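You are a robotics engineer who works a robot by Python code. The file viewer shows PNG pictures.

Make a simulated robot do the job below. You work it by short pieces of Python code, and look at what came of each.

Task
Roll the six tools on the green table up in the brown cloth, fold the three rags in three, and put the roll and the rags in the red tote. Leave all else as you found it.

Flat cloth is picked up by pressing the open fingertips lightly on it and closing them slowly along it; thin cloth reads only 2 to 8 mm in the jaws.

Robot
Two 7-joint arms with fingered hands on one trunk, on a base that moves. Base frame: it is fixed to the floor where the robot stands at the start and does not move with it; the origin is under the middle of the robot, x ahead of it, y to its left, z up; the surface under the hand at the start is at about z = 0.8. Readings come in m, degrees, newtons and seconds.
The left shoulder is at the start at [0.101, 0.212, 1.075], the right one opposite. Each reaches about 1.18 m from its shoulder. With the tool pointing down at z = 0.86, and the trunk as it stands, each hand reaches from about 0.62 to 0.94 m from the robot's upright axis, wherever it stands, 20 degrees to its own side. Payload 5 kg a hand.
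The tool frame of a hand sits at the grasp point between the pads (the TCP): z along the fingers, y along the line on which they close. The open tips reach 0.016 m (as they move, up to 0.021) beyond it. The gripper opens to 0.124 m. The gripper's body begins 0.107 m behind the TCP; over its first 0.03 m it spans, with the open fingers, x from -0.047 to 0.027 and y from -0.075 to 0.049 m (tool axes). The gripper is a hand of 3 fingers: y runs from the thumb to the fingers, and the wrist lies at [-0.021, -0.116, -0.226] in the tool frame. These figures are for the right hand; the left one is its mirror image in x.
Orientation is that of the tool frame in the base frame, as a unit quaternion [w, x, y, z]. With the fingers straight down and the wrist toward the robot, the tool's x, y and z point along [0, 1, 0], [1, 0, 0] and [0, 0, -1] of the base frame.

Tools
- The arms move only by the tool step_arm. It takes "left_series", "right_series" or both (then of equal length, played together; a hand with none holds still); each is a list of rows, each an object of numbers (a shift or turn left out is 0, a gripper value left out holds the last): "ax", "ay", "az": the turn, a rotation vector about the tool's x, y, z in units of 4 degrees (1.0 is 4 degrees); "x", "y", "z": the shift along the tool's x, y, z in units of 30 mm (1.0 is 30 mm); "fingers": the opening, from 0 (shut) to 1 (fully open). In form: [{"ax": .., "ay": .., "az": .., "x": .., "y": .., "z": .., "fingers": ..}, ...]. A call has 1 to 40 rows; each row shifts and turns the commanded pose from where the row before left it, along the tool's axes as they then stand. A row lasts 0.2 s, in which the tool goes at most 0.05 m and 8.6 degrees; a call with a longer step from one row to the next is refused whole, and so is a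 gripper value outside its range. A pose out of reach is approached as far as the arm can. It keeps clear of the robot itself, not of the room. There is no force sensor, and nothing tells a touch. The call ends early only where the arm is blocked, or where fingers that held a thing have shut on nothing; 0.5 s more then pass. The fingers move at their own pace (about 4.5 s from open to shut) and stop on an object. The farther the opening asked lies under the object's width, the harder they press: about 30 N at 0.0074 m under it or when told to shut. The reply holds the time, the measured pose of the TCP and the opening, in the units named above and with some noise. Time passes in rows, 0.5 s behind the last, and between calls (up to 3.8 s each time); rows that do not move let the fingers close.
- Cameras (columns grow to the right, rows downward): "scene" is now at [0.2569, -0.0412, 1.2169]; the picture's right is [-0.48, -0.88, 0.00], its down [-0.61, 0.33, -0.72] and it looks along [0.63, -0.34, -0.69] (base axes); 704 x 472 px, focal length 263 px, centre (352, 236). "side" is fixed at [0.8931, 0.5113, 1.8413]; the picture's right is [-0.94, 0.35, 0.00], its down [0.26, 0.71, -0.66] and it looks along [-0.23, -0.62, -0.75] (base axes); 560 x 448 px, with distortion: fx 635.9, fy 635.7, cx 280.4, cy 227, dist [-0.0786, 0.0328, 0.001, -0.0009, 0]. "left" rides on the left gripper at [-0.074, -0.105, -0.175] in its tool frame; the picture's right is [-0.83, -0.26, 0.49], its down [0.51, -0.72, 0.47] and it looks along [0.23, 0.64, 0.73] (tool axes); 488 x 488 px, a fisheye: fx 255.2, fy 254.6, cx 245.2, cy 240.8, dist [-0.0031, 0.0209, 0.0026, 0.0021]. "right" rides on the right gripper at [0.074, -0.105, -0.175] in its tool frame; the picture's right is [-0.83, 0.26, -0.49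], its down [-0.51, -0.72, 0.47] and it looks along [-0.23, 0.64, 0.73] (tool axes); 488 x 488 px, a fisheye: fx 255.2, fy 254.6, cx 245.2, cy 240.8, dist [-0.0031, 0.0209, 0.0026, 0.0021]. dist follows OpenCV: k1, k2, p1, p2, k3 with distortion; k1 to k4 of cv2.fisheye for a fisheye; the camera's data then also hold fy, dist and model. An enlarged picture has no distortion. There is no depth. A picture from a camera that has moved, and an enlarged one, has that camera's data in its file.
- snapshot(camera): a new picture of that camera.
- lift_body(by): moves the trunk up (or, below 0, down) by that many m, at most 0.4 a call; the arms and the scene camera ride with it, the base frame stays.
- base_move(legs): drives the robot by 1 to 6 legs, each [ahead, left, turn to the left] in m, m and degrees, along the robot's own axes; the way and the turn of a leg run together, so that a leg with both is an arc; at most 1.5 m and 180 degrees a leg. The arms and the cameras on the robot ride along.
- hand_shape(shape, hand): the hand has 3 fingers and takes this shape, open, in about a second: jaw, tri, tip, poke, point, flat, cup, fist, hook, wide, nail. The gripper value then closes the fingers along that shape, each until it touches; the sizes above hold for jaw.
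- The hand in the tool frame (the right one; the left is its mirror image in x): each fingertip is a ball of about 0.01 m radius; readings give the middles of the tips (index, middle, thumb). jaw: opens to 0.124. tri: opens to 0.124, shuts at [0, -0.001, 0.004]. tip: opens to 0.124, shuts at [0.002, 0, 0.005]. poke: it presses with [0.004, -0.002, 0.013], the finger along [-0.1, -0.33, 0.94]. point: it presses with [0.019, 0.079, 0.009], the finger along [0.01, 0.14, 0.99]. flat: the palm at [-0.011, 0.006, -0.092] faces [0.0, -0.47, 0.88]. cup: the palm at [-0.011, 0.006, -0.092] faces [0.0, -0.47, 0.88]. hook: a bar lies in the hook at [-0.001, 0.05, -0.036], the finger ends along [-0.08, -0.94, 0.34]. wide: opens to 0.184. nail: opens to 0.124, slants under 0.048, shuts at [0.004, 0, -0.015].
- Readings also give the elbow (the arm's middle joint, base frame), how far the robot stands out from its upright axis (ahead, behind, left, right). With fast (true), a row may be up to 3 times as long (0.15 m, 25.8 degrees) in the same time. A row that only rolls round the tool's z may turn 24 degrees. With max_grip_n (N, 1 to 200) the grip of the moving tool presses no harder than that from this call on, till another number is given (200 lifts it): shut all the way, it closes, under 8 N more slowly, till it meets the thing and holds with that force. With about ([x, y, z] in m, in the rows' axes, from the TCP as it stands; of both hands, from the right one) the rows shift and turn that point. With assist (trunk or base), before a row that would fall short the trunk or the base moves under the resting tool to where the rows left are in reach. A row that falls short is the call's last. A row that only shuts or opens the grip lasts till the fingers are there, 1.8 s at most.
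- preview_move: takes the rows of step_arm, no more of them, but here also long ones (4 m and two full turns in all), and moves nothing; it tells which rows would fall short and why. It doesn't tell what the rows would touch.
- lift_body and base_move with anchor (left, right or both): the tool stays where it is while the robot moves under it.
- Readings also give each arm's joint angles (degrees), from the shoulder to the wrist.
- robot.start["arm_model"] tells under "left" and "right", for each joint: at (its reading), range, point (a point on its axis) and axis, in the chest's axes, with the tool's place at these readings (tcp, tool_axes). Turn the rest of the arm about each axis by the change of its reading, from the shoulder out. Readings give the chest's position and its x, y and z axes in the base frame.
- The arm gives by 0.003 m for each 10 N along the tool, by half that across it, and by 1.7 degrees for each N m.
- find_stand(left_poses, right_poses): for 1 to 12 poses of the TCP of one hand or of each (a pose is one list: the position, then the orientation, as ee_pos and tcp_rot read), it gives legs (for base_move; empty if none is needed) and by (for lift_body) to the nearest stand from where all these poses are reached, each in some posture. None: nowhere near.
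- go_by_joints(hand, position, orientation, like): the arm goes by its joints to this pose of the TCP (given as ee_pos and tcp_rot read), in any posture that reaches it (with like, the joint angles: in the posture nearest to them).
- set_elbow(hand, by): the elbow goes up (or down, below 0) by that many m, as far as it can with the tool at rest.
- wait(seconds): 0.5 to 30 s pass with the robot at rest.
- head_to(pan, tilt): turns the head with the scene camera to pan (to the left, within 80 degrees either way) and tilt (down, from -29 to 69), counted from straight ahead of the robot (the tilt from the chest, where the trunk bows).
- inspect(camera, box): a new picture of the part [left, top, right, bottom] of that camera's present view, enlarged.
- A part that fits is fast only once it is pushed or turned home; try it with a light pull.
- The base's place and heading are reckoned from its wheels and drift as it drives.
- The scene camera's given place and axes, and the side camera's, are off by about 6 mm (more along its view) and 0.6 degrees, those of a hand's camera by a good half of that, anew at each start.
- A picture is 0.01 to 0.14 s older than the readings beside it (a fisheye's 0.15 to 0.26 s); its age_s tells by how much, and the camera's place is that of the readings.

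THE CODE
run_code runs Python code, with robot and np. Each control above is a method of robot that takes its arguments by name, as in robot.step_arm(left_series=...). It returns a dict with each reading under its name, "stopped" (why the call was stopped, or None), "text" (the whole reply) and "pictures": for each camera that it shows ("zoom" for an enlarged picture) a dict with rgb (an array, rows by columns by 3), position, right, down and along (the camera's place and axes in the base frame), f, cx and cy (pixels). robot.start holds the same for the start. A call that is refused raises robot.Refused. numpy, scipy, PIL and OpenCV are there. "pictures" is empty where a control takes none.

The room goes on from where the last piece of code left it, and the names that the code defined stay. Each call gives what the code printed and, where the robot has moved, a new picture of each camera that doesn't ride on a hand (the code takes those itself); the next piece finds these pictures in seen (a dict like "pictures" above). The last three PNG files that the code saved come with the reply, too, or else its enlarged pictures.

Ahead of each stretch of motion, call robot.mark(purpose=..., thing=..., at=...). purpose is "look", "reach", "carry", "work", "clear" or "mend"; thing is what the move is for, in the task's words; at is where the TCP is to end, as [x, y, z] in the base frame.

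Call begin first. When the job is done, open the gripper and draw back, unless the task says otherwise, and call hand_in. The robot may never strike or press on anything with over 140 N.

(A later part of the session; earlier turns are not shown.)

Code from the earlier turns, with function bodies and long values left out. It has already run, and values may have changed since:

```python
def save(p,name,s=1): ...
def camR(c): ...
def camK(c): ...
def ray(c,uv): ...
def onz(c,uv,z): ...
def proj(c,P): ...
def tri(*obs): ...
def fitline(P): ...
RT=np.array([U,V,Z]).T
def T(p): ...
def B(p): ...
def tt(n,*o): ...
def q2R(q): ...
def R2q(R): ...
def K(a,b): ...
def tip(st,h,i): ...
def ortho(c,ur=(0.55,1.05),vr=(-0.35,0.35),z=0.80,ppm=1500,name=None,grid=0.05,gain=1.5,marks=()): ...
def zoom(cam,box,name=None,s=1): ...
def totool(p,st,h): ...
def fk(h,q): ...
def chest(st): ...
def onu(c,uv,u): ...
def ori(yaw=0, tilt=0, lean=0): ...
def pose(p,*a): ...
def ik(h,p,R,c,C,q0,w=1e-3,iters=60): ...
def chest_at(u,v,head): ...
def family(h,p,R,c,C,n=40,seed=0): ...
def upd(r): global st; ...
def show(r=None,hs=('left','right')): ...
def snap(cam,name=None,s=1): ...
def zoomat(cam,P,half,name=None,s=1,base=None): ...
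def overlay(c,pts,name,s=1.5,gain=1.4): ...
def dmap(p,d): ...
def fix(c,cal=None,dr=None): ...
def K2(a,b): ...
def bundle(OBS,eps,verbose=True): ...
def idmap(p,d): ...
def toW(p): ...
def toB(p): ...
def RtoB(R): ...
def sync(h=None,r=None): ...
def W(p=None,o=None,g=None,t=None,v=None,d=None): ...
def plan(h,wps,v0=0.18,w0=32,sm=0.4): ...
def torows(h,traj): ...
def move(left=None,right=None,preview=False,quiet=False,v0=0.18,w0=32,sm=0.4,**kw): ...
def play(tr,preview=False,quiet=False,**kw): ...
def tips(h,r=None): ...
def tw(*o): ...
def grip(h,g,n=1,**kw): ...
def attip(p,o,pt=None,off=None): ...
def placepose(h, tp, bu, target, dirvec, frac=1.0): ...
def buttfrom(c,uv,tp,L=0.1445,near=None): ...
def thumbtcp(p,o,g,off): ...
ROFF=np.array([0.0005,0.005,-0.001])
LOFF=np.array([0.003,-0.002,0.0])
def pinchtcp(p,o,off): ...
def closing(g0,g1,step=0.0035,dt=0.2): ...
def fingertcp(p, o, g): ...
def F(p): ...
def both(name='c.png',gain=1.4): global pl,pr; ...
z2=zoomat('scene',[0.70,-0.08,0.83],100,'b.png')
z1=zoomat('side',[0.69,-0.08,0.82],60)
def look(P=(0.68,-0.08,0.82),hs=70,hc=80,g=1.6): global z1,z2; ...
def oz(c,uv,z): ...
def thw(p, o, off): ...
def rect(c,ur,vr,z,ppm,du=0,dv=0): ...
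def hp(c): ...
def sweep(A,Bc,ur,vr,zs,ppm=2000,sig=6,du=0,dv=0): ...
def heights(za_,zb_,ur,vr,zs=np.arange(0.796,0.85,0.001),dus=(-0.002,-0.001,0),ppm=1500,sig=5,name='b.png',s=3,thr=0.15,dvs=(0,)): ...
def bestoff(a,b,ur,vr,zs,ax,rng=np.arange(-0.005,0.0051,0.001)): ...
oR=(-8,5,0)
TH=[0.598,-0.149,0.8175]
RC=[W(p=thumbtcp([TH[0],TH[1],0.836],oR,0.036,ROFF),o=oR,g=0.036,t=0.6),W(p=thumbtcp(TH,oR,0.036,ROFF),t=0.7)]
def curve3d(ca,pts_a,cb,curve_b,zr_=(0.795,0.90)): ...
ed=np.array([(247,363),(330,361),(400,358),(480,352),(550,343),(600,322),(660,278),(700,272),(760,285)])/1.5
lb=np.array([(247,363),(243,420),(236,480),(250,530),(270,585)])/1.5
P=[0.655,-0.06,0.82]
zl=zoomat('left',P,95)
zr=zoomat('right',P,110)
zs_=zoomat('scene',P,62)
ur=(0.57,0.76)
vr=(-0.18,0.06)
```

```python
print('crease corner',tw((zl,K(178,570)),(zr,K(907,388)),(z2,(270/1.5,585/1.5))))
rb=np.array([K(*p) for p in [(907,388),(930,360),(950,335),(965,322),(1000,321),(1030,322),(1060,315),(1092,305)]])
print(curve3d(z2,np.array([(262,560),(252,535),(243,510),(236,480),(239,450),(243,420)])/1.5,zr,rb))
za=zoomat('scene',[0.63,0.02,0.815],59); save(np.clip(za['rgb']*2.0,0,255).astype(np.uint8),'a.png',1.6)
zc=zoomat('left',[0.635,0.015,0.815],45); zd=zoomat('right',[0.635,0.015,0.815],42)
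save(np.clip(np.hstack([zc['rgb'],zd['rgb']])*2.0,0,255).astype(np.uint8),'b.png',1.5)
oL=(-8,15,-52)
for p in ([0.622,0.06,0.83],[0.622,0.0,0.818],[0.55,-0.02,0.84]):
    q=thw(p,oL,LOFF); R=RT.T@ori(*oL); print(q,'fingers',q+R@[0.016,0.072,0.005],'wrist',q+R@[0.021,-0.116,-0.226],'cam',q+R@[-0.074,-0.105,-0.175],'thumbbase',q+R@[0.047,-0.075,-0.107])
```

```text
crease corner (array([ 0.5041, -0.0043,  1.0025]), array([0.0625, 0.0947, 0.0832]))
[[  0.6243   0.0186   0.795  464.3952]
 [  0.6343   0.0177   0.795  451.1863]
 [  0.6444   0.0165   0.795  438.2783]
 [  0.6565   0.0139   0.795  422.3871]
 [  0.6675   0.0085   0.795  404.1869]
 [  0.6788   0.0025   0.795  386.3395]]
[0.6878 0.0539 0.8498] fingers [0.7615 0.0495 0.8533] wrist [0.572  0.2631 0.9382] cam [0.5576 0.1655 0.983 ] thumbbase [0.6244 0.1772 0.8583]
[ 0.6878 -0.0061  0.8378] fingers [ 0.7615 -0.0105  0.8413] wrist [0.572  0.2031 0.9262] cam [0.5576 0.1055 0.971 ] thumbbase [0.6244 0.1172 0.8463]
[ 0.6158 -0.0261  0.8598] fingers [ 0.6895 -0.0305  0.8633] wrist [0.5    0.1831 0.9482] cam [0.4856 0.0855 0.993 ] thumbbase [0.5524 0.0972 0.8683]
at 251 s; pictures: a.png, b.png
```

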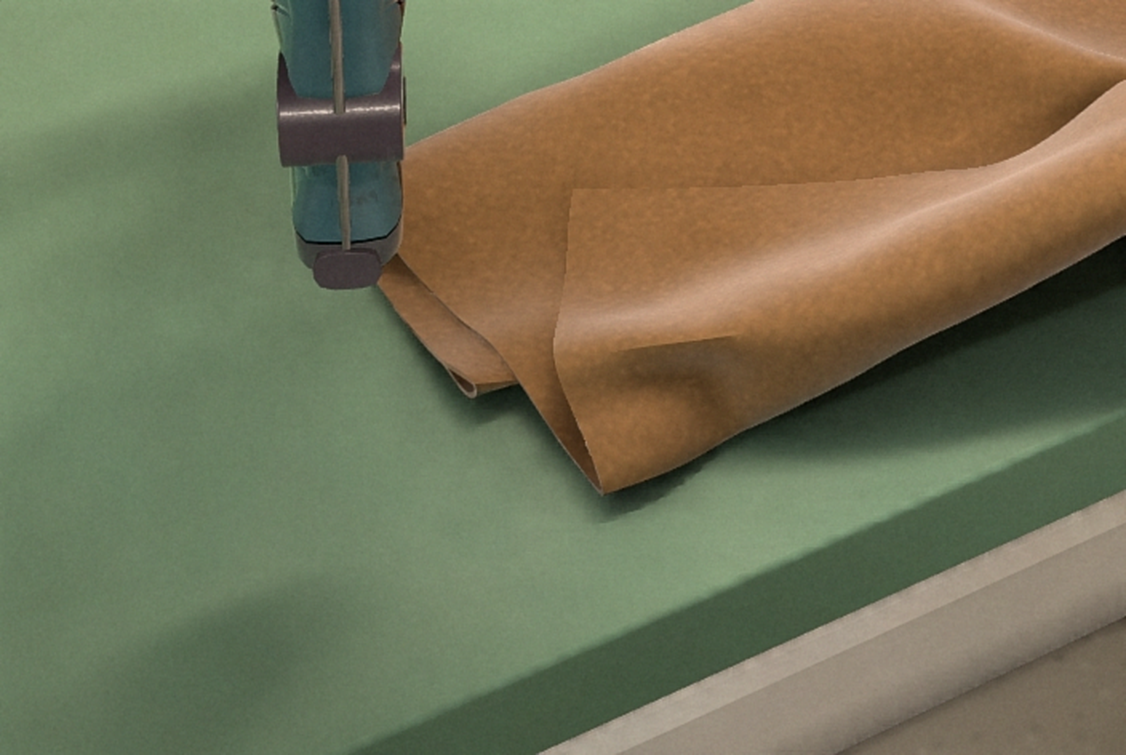

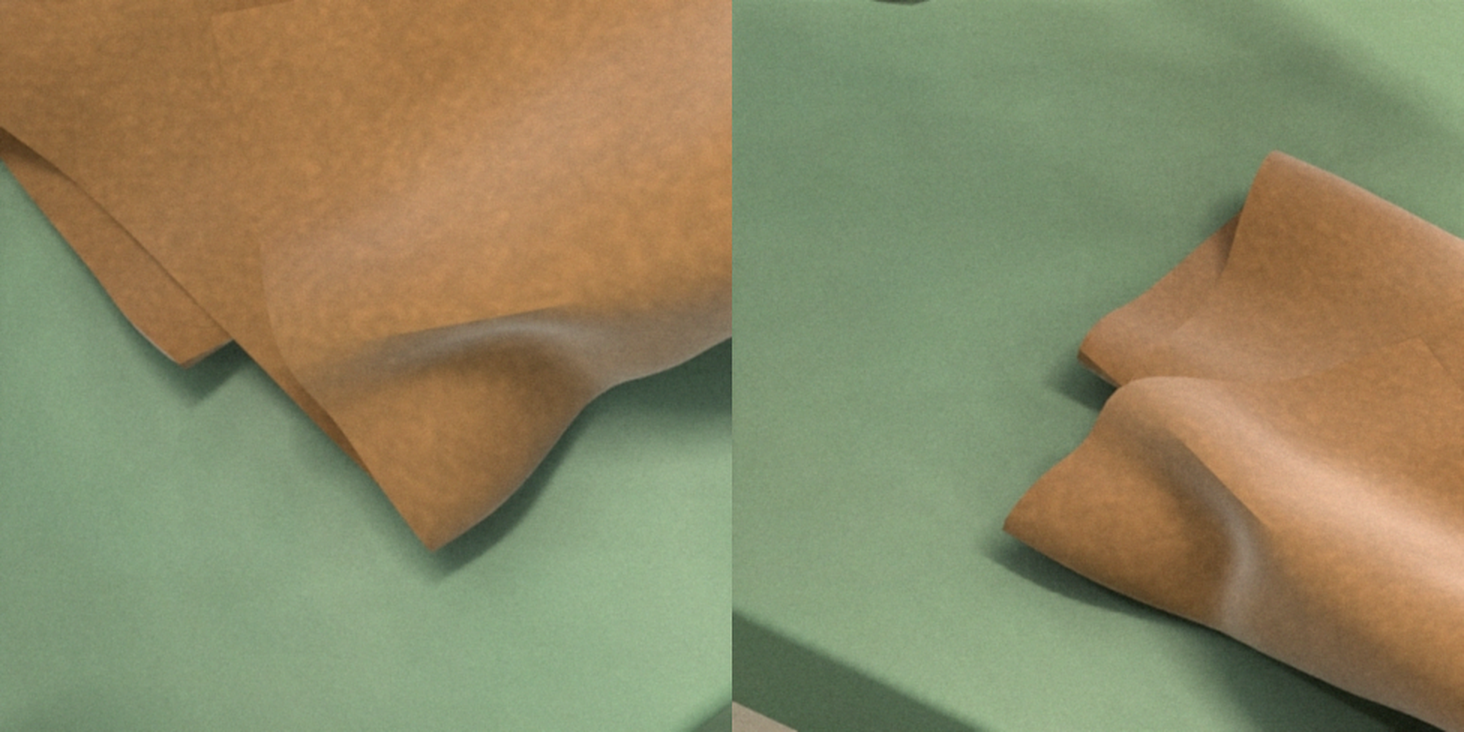

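```python
def KR(x,y): return ((x-732)/1.5,y/1.5)
print('crease corner',tw((zc,K(433,549)),(zd,KR(1003,530)),(za,(605/1.6,493/1.6))))
print('near fold',tw((zc,K(183,366)),(zd,KR(1079,356)),(za,(472/1.6,396/1.6))))
rb=np.array([KR(*p) for p in [(1003,530),(1040,480),(1090,437),(1112,395),(1135,378),(1180,377),(1250,380),(1320,370),(1420,338)]])
print(curve3d(za,np.array([(595,465),(580,425),(566,390),(556,350),(558,310),(566,270),(572,220)])/1.6,zd,rb))
mb=np.array([(433,549),(330,440),(240,342),(150,255),(75,183),(0,128)])/1.5
print(curve3d(za,np.array([(570,458),(545,425),(520,385),(500,352),(460,320)])/1.6,zc,mb))
```

```text
crease corner (array([0.6085, 0.0217, 0.8007]), array([0.0012, 0.0013, 0.0012]))
near fold (array([0.6468, 0.0374, 0.8004]), array([0.0012, 0.001 , 0.0007]))
[[ 0.6156  0.0212  0.8034  0.3333]
 [ 0.6247  0.0208  0.8062  0.4994]
 [ 0.6312  0.0211  0.8108  0.1462]
 [ 0.6414  0.0193  0.8122  0.189 ]
 [ 0.6591  0.0121  0.8041  0.3184]
 [ 0.6697  0.0059  0.8041  0.4459]
 [ 0.6815 -0.0006  0.8066  0.2626]]
[[0.6211 0.0248 0.8017 0.4865]
 [0.6313 0.0264 0.8024 0.2844]
 [0.6418 0.028  0.8052 0.3397]
 [0.6492 0.0295 0.809  0.3491]
 [0.6655 0.0331 0.8052 0.328 ]]
at 251 s; pictures: none, as the robot has not moved
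```

```python
def handpts(h,p,R,g):
    s=1 if h=='right' else -1; y=g/2+0.0105; ky=0.045+0.25*g
    segs=[((0.009,y,0.004),(0.012,ky+0.012,-0.05),0.014),((0.012,ky+0.012,-0.05),(0.012,0.04,-0.115),0.015),((-0.016,y,0.004),(-0.02,ky+0.012,-0.05),0.014),((-0.02,ky+0.012,-0.05),(-0.02,0.04,-0.115),0.015),
          ((0,-y,0.003),(0,-0.04-0.2*g,-0.055),0.014),((0,-0.04-0.2*g,-0.055),(0,-0.05,-0.11),0.021),((-0.005,0.02,-0.12),(-0.012,-0.05,-0.17),0.036),((-0.012,-0.06,-0.175),(-0.021,-0.116,-0.226),0.052),
          ((0.074,-0.105,-0.175),(0.078,-0.118,-0.19),0.022),((0.07,-0.115,-0.19),(0,-0.09,-0.2),0.01)]
    out=[]
    for a,b,r in segs:
        for t in np.linspace(0,1,5):
            q=(1-t)*np.array(a)+t*np.array(b); q[0]*=s; out.append(np.r_[p+R@q,r])
    return np.array(out)
def clear2(pL,oL,gL,pR,oR,gR):
    a=handpts('left',np.array(pL),RT.T@ori(*oL),gL); b=handpts('right',np.array(pR),RT.T@ori(*oR),gR)
    d=np.linalg.norm(a[:,None,:3]-b[None,:,:3],axis=2)-a[:,None,3]-b[None,:,3]; i,j=np.unravel_index(d.argmin(),d.shape)
    return round(d.min(),3),i//5,j//5
oL=(-18,13,-15); oR=(8,10,10); pR=[0.592,-0.162,0.862]
path=[[0.662,-0.010,0.846],[0.648,-0.010,0.828],[0.63,-0.011,0.822],[0.60,-0.012,0.818],[0.57,-0.012,0.814],[0.548,-0.012,0.806]]
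for p in path:
    q=thw(p,oL,LOFF); print(q,clear2(q,oL,0.124,pR,oR,0),'fingers',q+RT.T@ori(*oL)@[0.016,0.072,0.005])
LC=[W(p=thw(path[0],oL,LOFF),o=oL,t=1.0)]+[W(p=thw(p,oL,LOFF),t=0.45) for p in path[1:]]
RC=[W(p=pR,o=oR,t=0.9)]
r=move(left=LC,right=RC,preview=True)
```

```text
[ 0.7255 -0.0291  0.8641] (np.float64(0.126), np.int64(8), np.int64(6)) fingers [ 0.7985 -0.0379  0.8715]
[ 0.7115 -0.0291  0.8461] (np.float64(0.123), np.int64(8), np.int64(8)) fingers [ 0.7845 -0.0379  0.8535]
[ 0.6935 -0.0301  0.8401] (np.float64(0.113), np.int64(8), np.int64(8)) fingers [ 0.7665 -0.0389  0.8475]
[ 0.6635 -0.0311  0.8361] (np.float64(0.099), np.int64(8), np.int64(8)) fingers [ 0.7365 -0.0399  0.8435]
[ 0.6335 -0.0311  0.8321] (np.float64(0.091), np.int64(1), np.int64(1)) fingers [ 0.7065 -0.0399  0.8395]
[ 0.6115 -0.0311  0.8241] (np.float64(0.083), np.int64(1), np.int64(1)) fingers [ 0.6845 -0.0399  0.8315]
19 rows; every row is in reach
left fingertips at the last pose, as now bent (base frame): [[0.629, -0.252, 0.839], [0.644, -0.234, 0.832], [0.519, -0.166, 0.807]]
right fingertips at the last pose, as now bent (base frame): [[0.528, -0.317, 0.859], [0.52, -0.339, 0.855], [0.51, -0.322, 0.856]]
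at 251 s; pictures: scene, side
```

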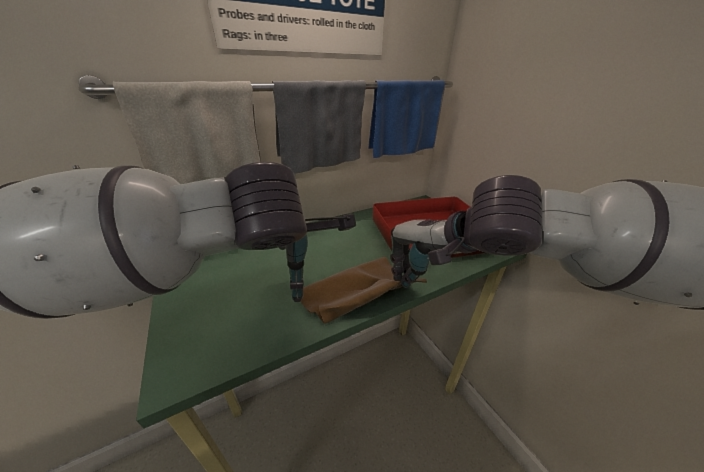

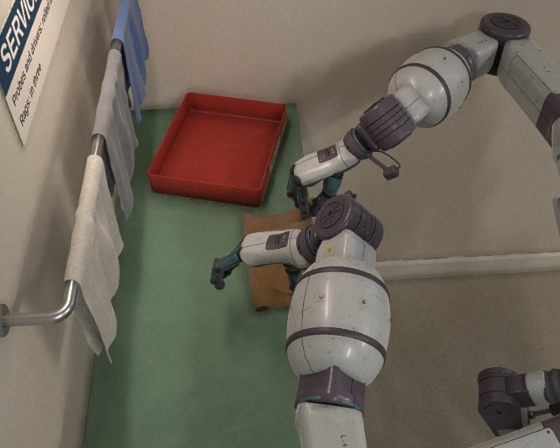

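```python
robot.mark(purpose="work",thing="hem of the brown cloth",at=F([0.61,-0.03,0.83]))
os_=[(-18,13,-8)]*3+[(-18,14,-8),(-18,16,-8),(-18,19,-8)]
LC=[W(p=thw(path[0],os_[0],LOFF),o=os_[0],t=1.0)]+[W(p=thw(p,o,LOFF),o=o,t=0.45) for p,o in zip(path[1:],os_[1:])]
r=move(left=LC)
print(tips('left'))
look(P=(0.63,-0.07,0.81),hs=70,hc=80)
```

```text
left err mm [-0.6 -0.4  1.1] deg [ 0.1 -0.1 -0.3]
left tcp [ 0.6088 -0.0313  0.8324] y [ 0.9  -0.29  0.32] z [ 0.26 -0.23 -0.94] open 0.1239 q [115.1, 24.0, -89.9, 130.7, 22.4, -93.3, 97.5] elbow [0.625 0.483 0.984]
t 254.7 base [0.0792, 0.2045, -27.8] chest [0.1571, 0.166, 1.0875] []
[[ 0.6708 -0.0594  0.8524]
 [ 0.6798 -0.0378  0.8491]
 [ 0.5442 -0.0102  0.8074]]
at 257 s; pictures: scene, side, a.png, b.png, c.png
```

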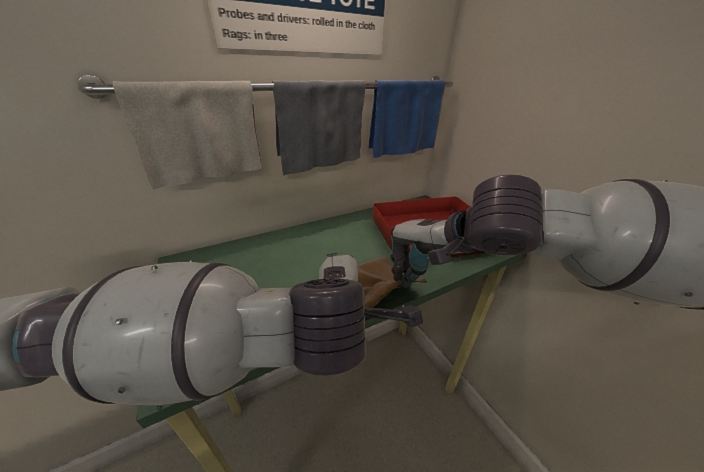

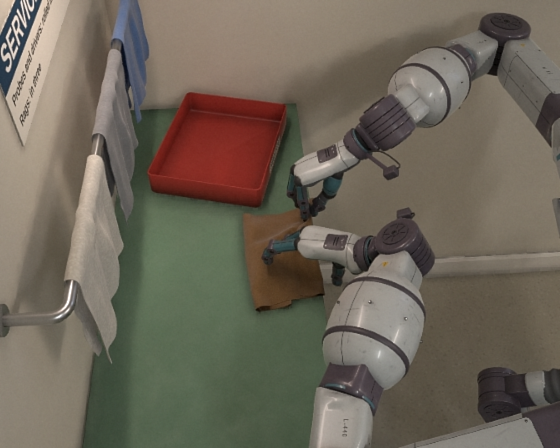

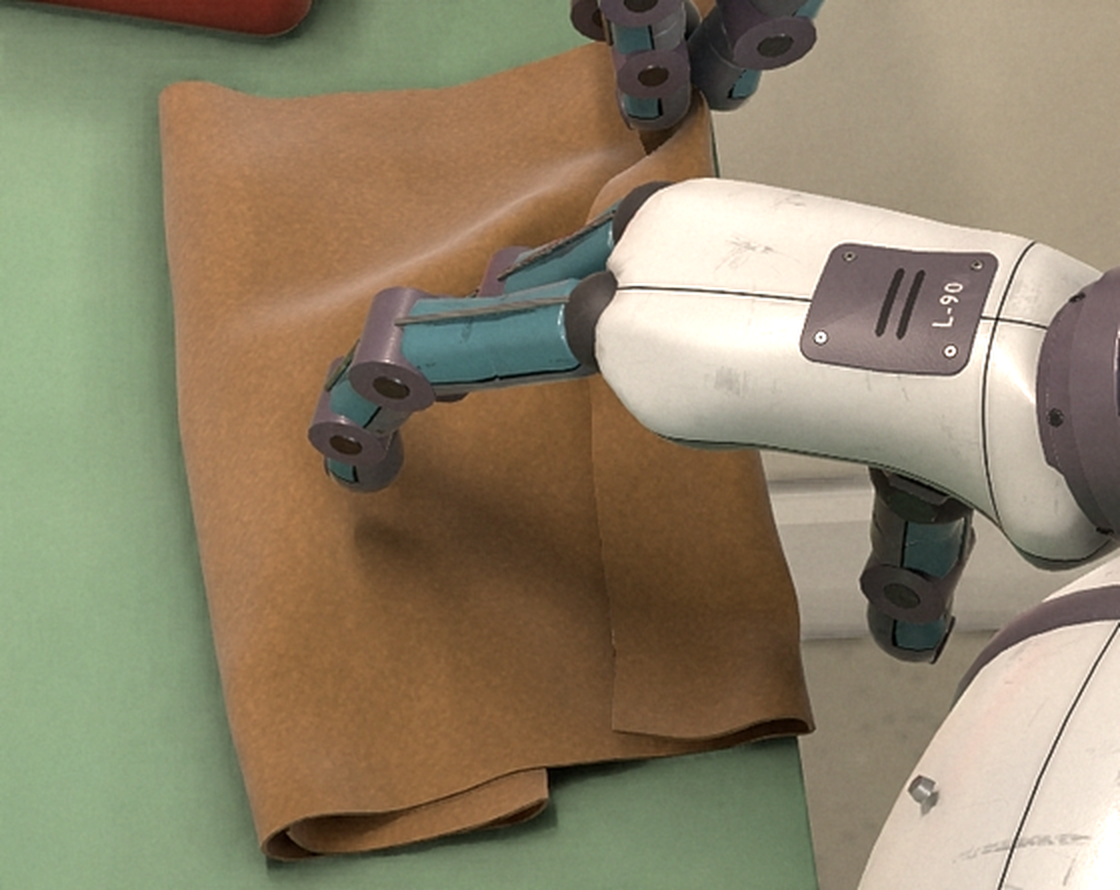

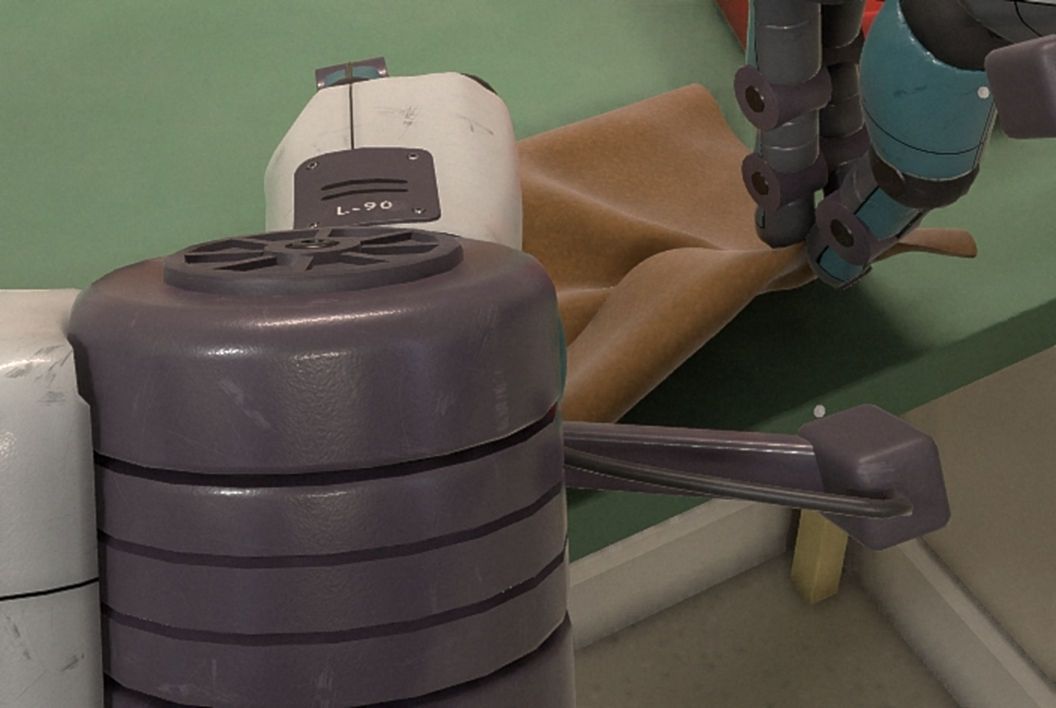

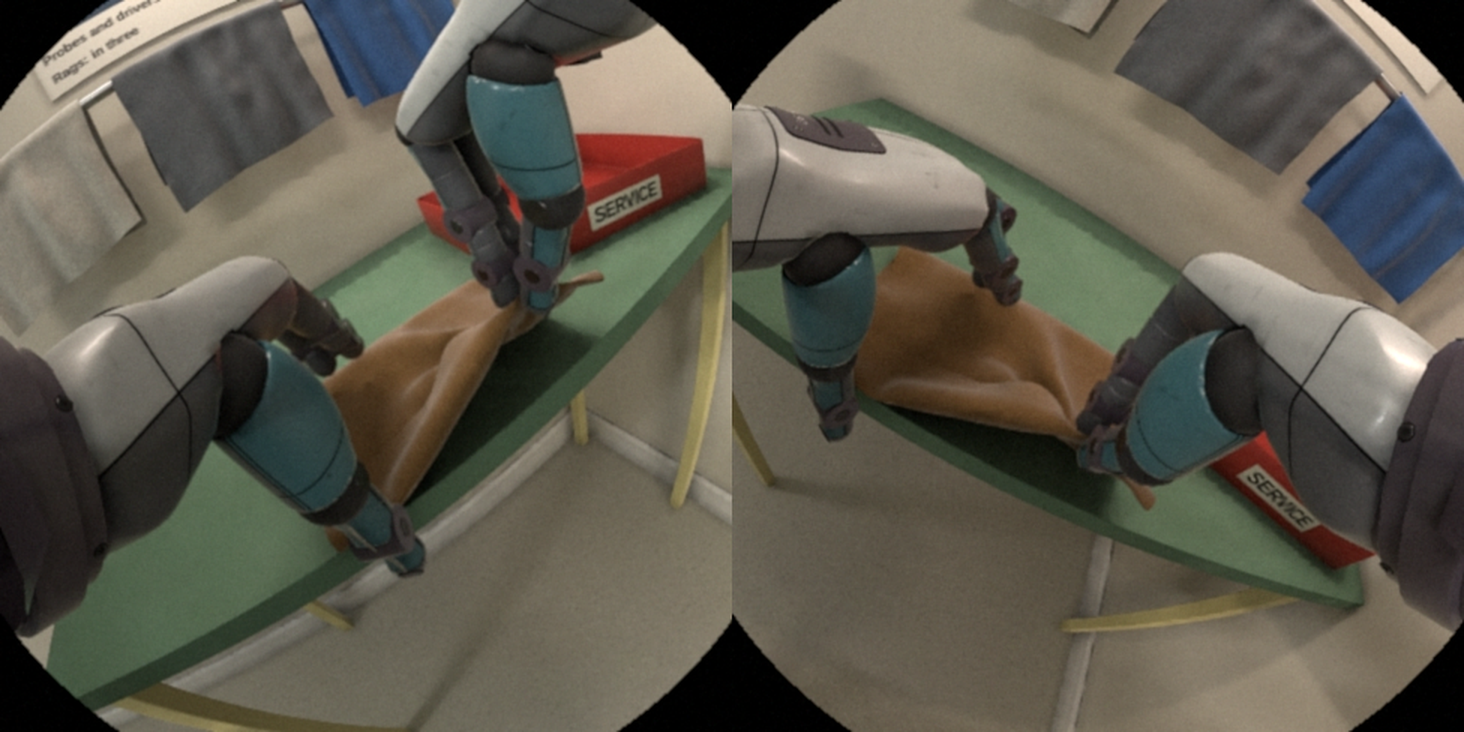

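```python
for p in [(185,450),(200,560),(178,330),(547,790),(612,730),(598,500),(812,730)]: print(p,oz(z1,(p[0]/2,p[1]/2),0.81))
oL=(2,0,0); pG=np.array([0.691,-0.068,0.8185])-LOFF
robot.mark(purpose="reach",thing="bundle of tools in the brown cloth",at=F(pG))
RC=[W(p=[0.588,-0.162,0.845],g=0.035,t=0.7),W(p=[0.565,-0.19,0.85],t=0.6),W(p=[0.57,-0.30,0.93],o=(10,5,0),t=1.3)]
LC=[W(p=[0.612,-0.031,0.86],t=0.6),W(p=[0.655,-0.04,0.878],o=(-10,8,-4),g=0.088,t=0.9),W(p=pG+[0,0,0.045],o=oL,t=1.1)]
print(clear2([0.655,-0.04,0.878],(-10,8,-4),0.1,[0.565,-0.2,0.86],(0,8,0),0.03),clear2(pG+[0,0,0.045],oL,0.09,[0.57,-0.30,0.93],(10,5,0),0.03))
r=move(left=LC,right=RC,preview=True)
if 'every row is in reach' in r['text']:
    r=move(left=LC,right=RC)
    print(tips('left'))
    look(P=(0.66,-0.08,0.81),hs=70,hc=80)
```

```text
(185, 450) [ 0.7291 -0.0757  0.81  ]
(200, 560) [ 0.7262 -0.0396  0.81  ]
(178, 330) [ 0.73   -0.1166  0.81  ]
(547, 790) [0.6428 0.0367 0.81  ]
(612, 730) [0.6253 0.0197 0.81  ]
(598, 500) [ 0.623  -0.0527  0.81  ]
(812, 730) [0.5756 0.0228 0.81  ]
(np.float64(0.044), np.int64(8), np.int64(8)) (np.float64(0.097), np.int64(8), np.int64(6))
15 rows; every row is in reach
left fingertips at the last pose, as now bent (base frame): [[0.707, -0.286, 0.861], [0.714, -0.263, 0.86], [0.57, -0.243, 0.862]]
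right fingertips at the last pose, as now bent (base frame): [[0.467, -0.443, 0.925], [0.459, -0.467, 0.925], [0.449, -0.449, 0.924]]
left err mm [-0.4 -0.4  0.7] deg [ 0.1  0.2 -0. ]
right err mm [-1.4 -0.2  0.4] deg [0.4 0.  0.2]
left tcp [ 0.6877 -0.0668  0.8642] y [ 1.    0.03 -0.  ] z [-0.  0. -1.] open 0.0878 q [124.0, 12.7, -85.3, 105.1, 52.1, -103.1, 99.6] elbow [0.638 0.386 1.055]
right tcp [ 0.5685 -0.3004  0.9304] y [0.98 0.17 0.08] z [ 0.08  0.01 -1.  ] open 0.0336 q [111.9, 89.5, -65.5, 123.5, 84.7, -57.7, 15.8] elbow [ 0.025 -0.483  1.08 ]
t 260.1 base [0.0792, 0.2045, -27.8] chest [0.1572, 0.166, 1.0871] []
[[ 0.7407 -0.0733  0.8594]
 [ 0.7399 -0.05    0.8587]
 [ 0.6335 -0.0684  0.8603]]
at 260 s; pictures: scene, side, a.png, b.png, c.png
```

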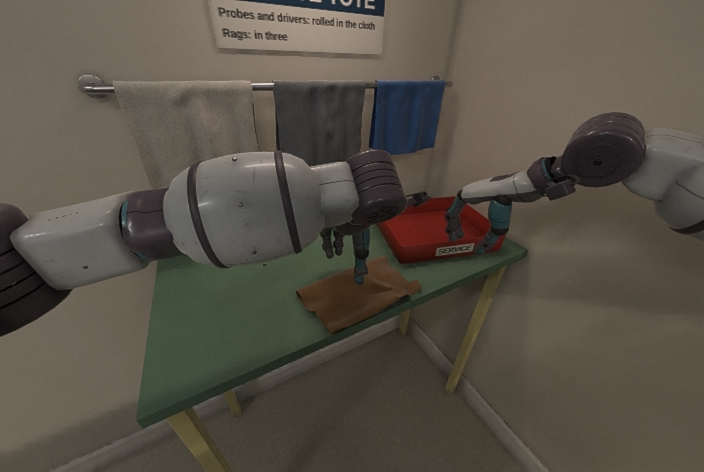

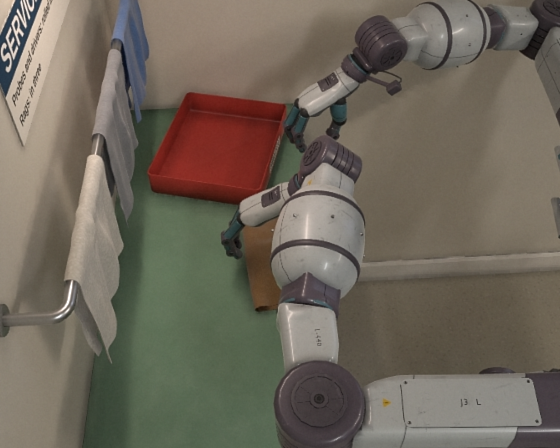

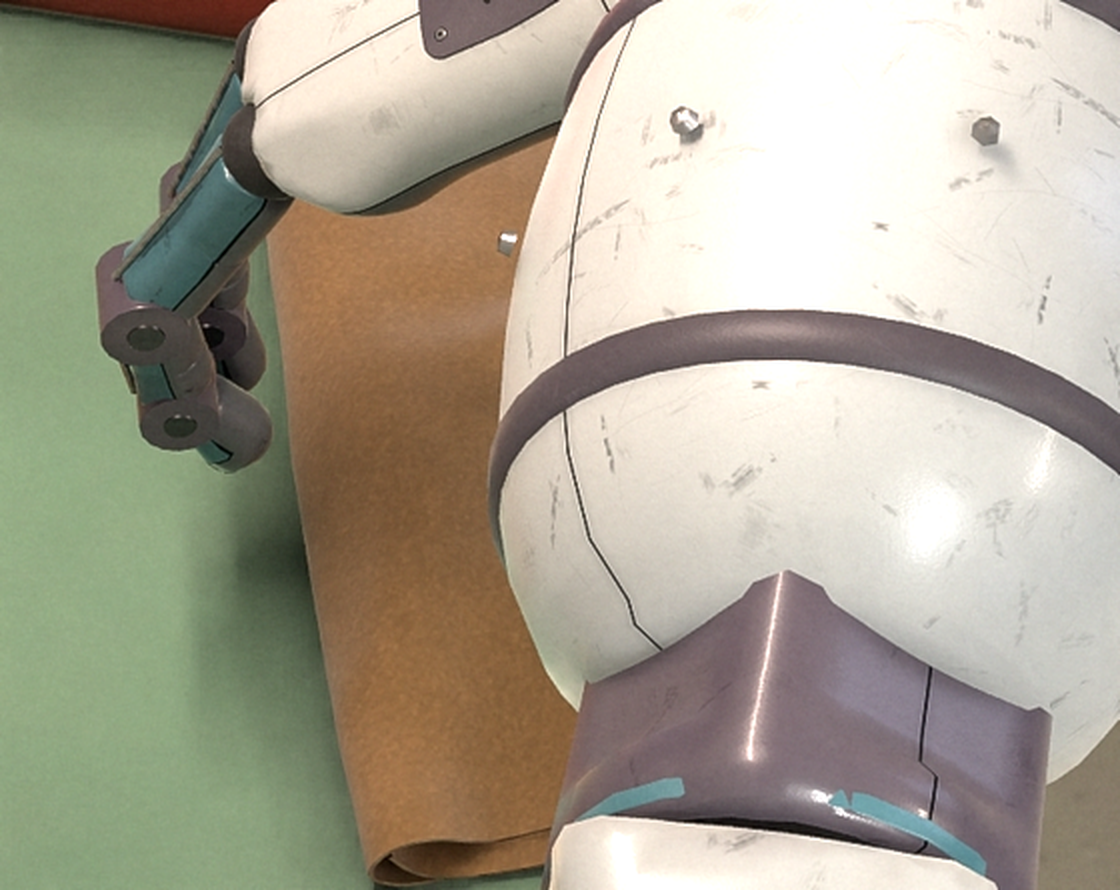

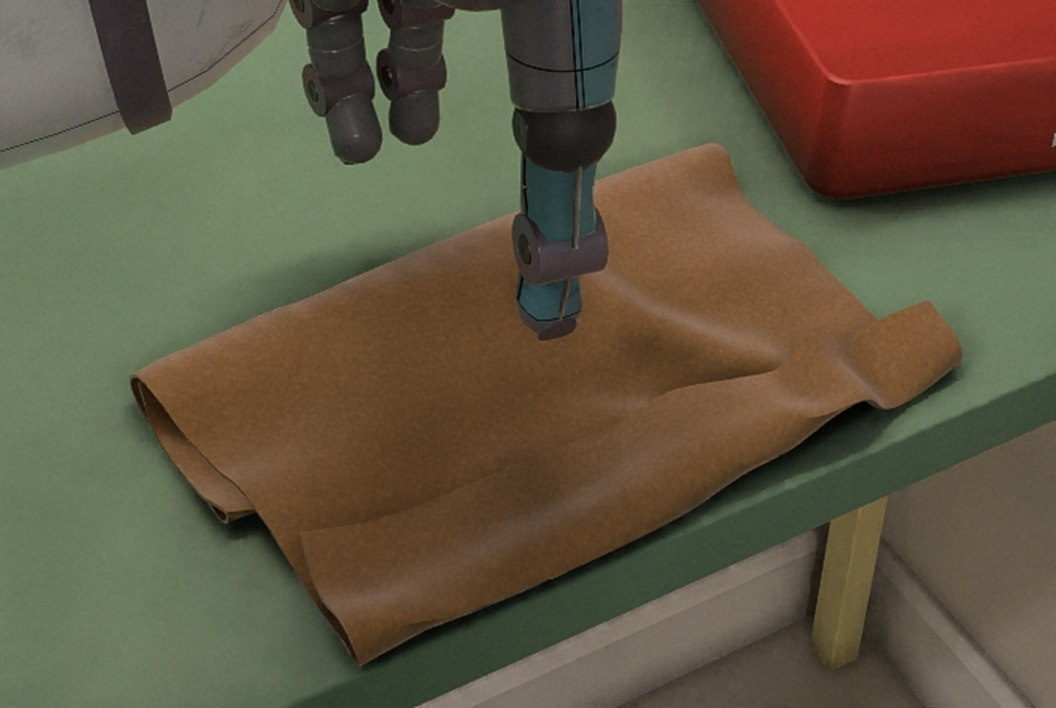

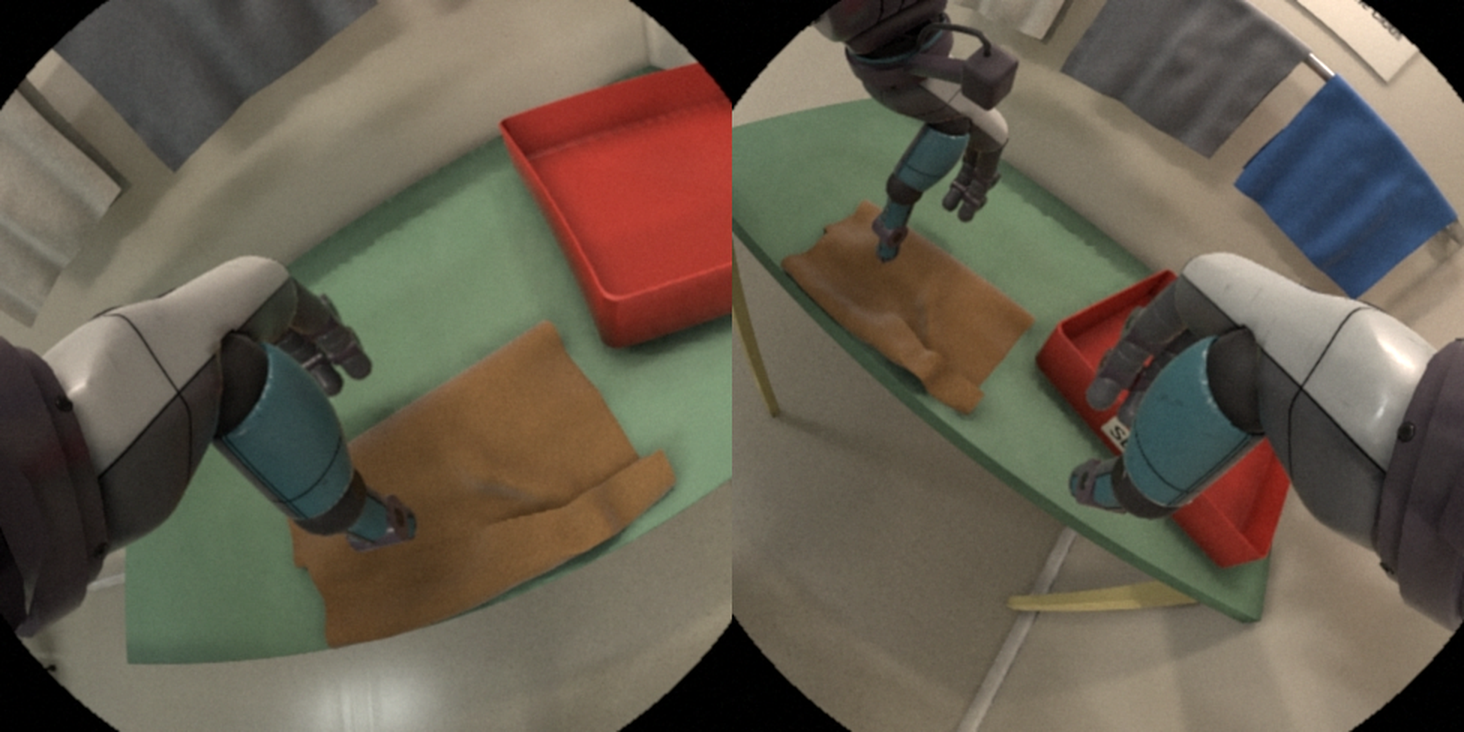

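```python
P=[0.67,-0.09,0.815]
zl=zoomat('left',[0.67,-0.12,0.815],100); zr=zoomat('right',P,75); zs_=zoomat('scene',P,66)
ur=(0.57,0.76); vr=(-0.22,0.06)
d=bestoff(zs_,zr,ur,vr,np.arange(0.785,0.84,0.002),'du'); print(d)
Z2,C2=heights(zs_,zr,ur,vr,zs=np.arange(0.79,0.84,0.001),dus=(d-0.001,d,d+0.001),ppm=1300,name='b.png',thr=0.1)
Z2,C2=heights(zs_,zl,ur,vr,zs=np.arange(0.79,0.84,0.001),dus=(0,),dvs=(-0.001,0,0.001),ppm=1300,name='c.png',thr=0.1)
save(np.clip(np.hstack([zl['rgb'],zr['rgb']])*1.9,0,255).astype(np.uint8),'a.png',1.5)
```

```text
[0.44 0.41 0.38 0.34 0.33 0.31 0.3  0.28 0.27 0.26 0.26]
-0.005
at 260 s; pictures: b.png, c.png, a.png
```

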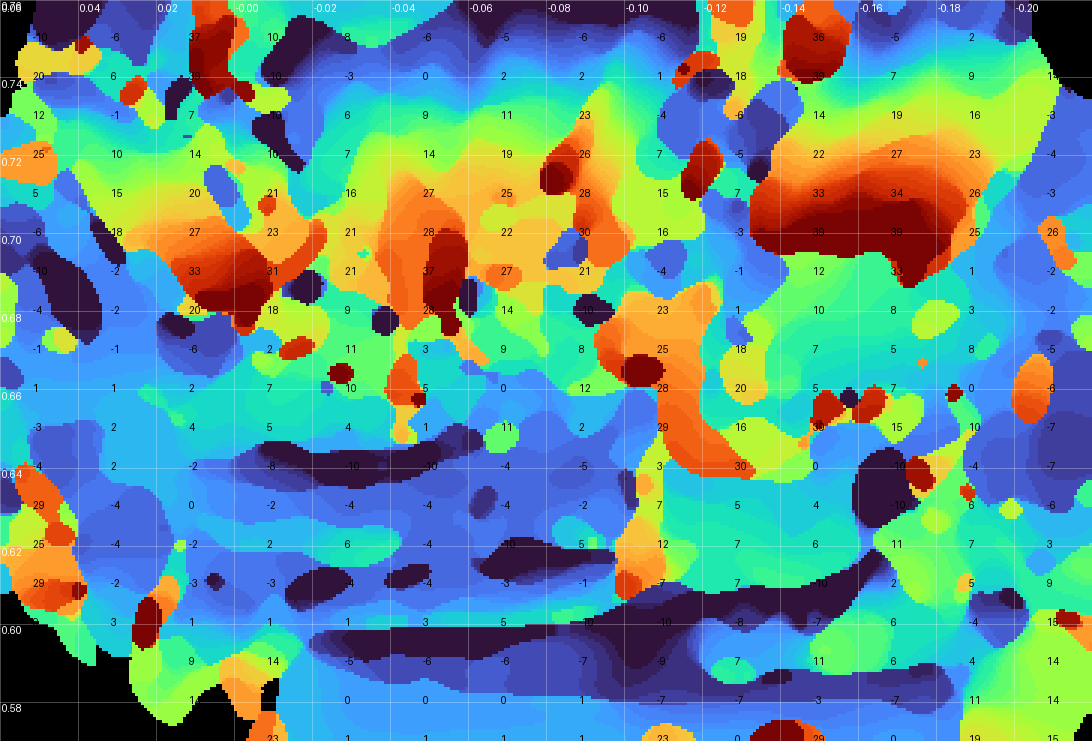

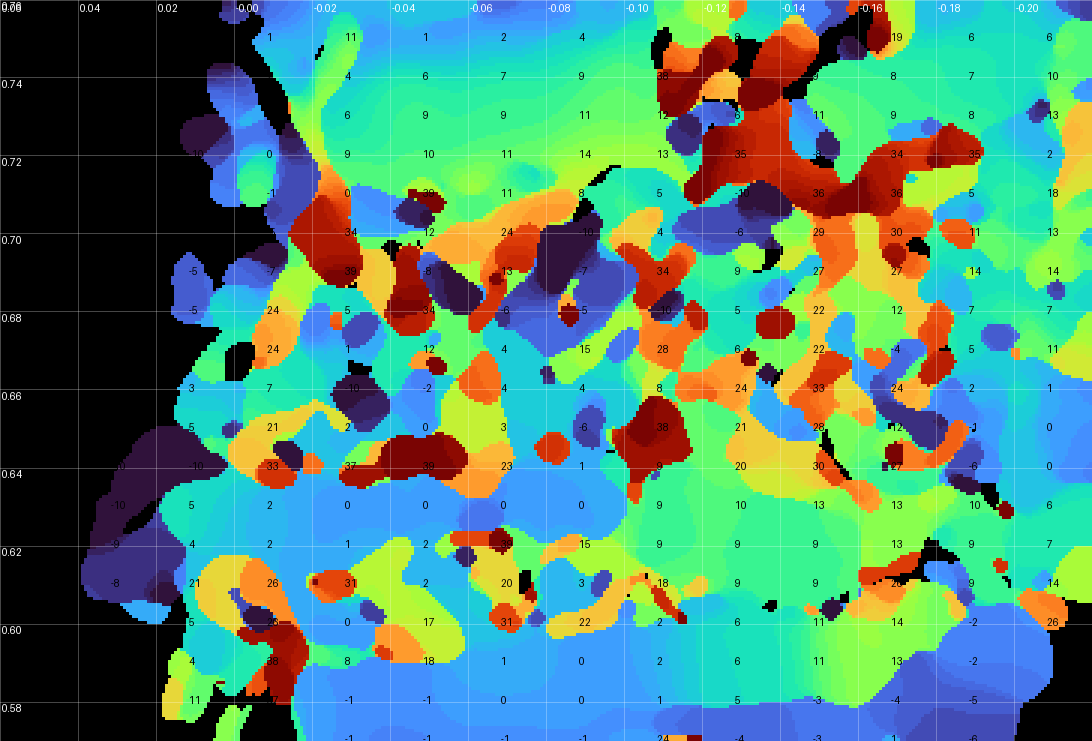

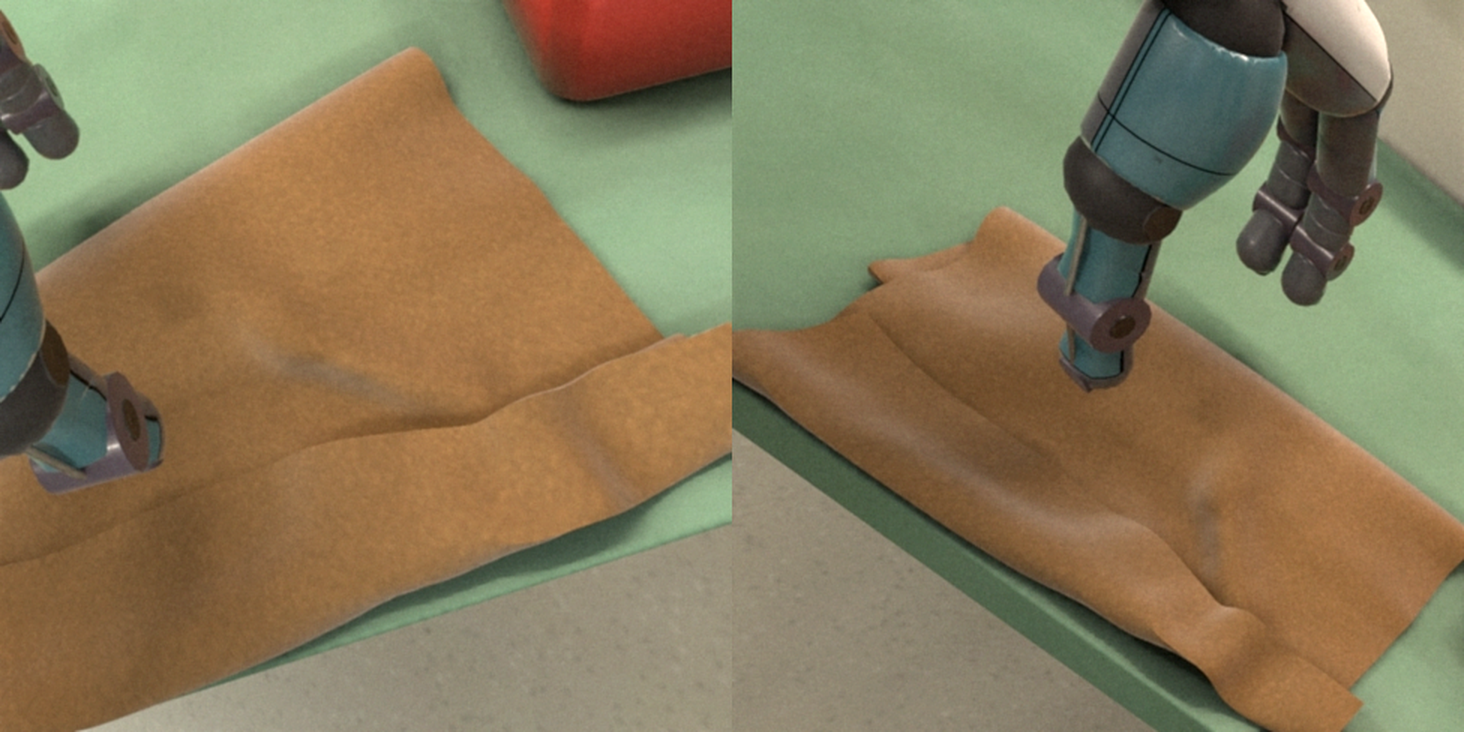

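```python
pG=np.array([0.694,-0.070,0.8180])-LOFF
LC=[W(p=pG+[0,0,0.008],t=0.6),W(p=pG,t=0.4)]+closing(0.088,0.05,0.005)+[W(g=0.0,t=1.6)]
r=move(left=LC,max_grip_n=10)
print(tips('left'))
look(P=(0.68,-0.08,0.81),hs=70,hc=80)
```

```text
left err mm [-0.2 -0.4  5.3] deg [-0.1  0.1 -0.1]
left tcp [ 0.6909 -0.0688  0.8233] y [1.   0.04 0.  ] z [ 0.  0. -1.] open 0.0259 q [121.4, 12.7, -87.7, 104.5, 48.8, -100.8, 100.4] elbow [0.637 0.386 1.033]
t 265.5 base [0.0792, 0.2045, -27.8] chest [0.1567, 0.1664, 1.0874] []
[[ 0.7121 -0.0755  0.8196]
 [ 0.7136 -0.0526  0.8191]
 [ 0.6705 -0.0686  0.8207]]
at 268 s; pictures: scene, side, a.png, b.png, c.png
```

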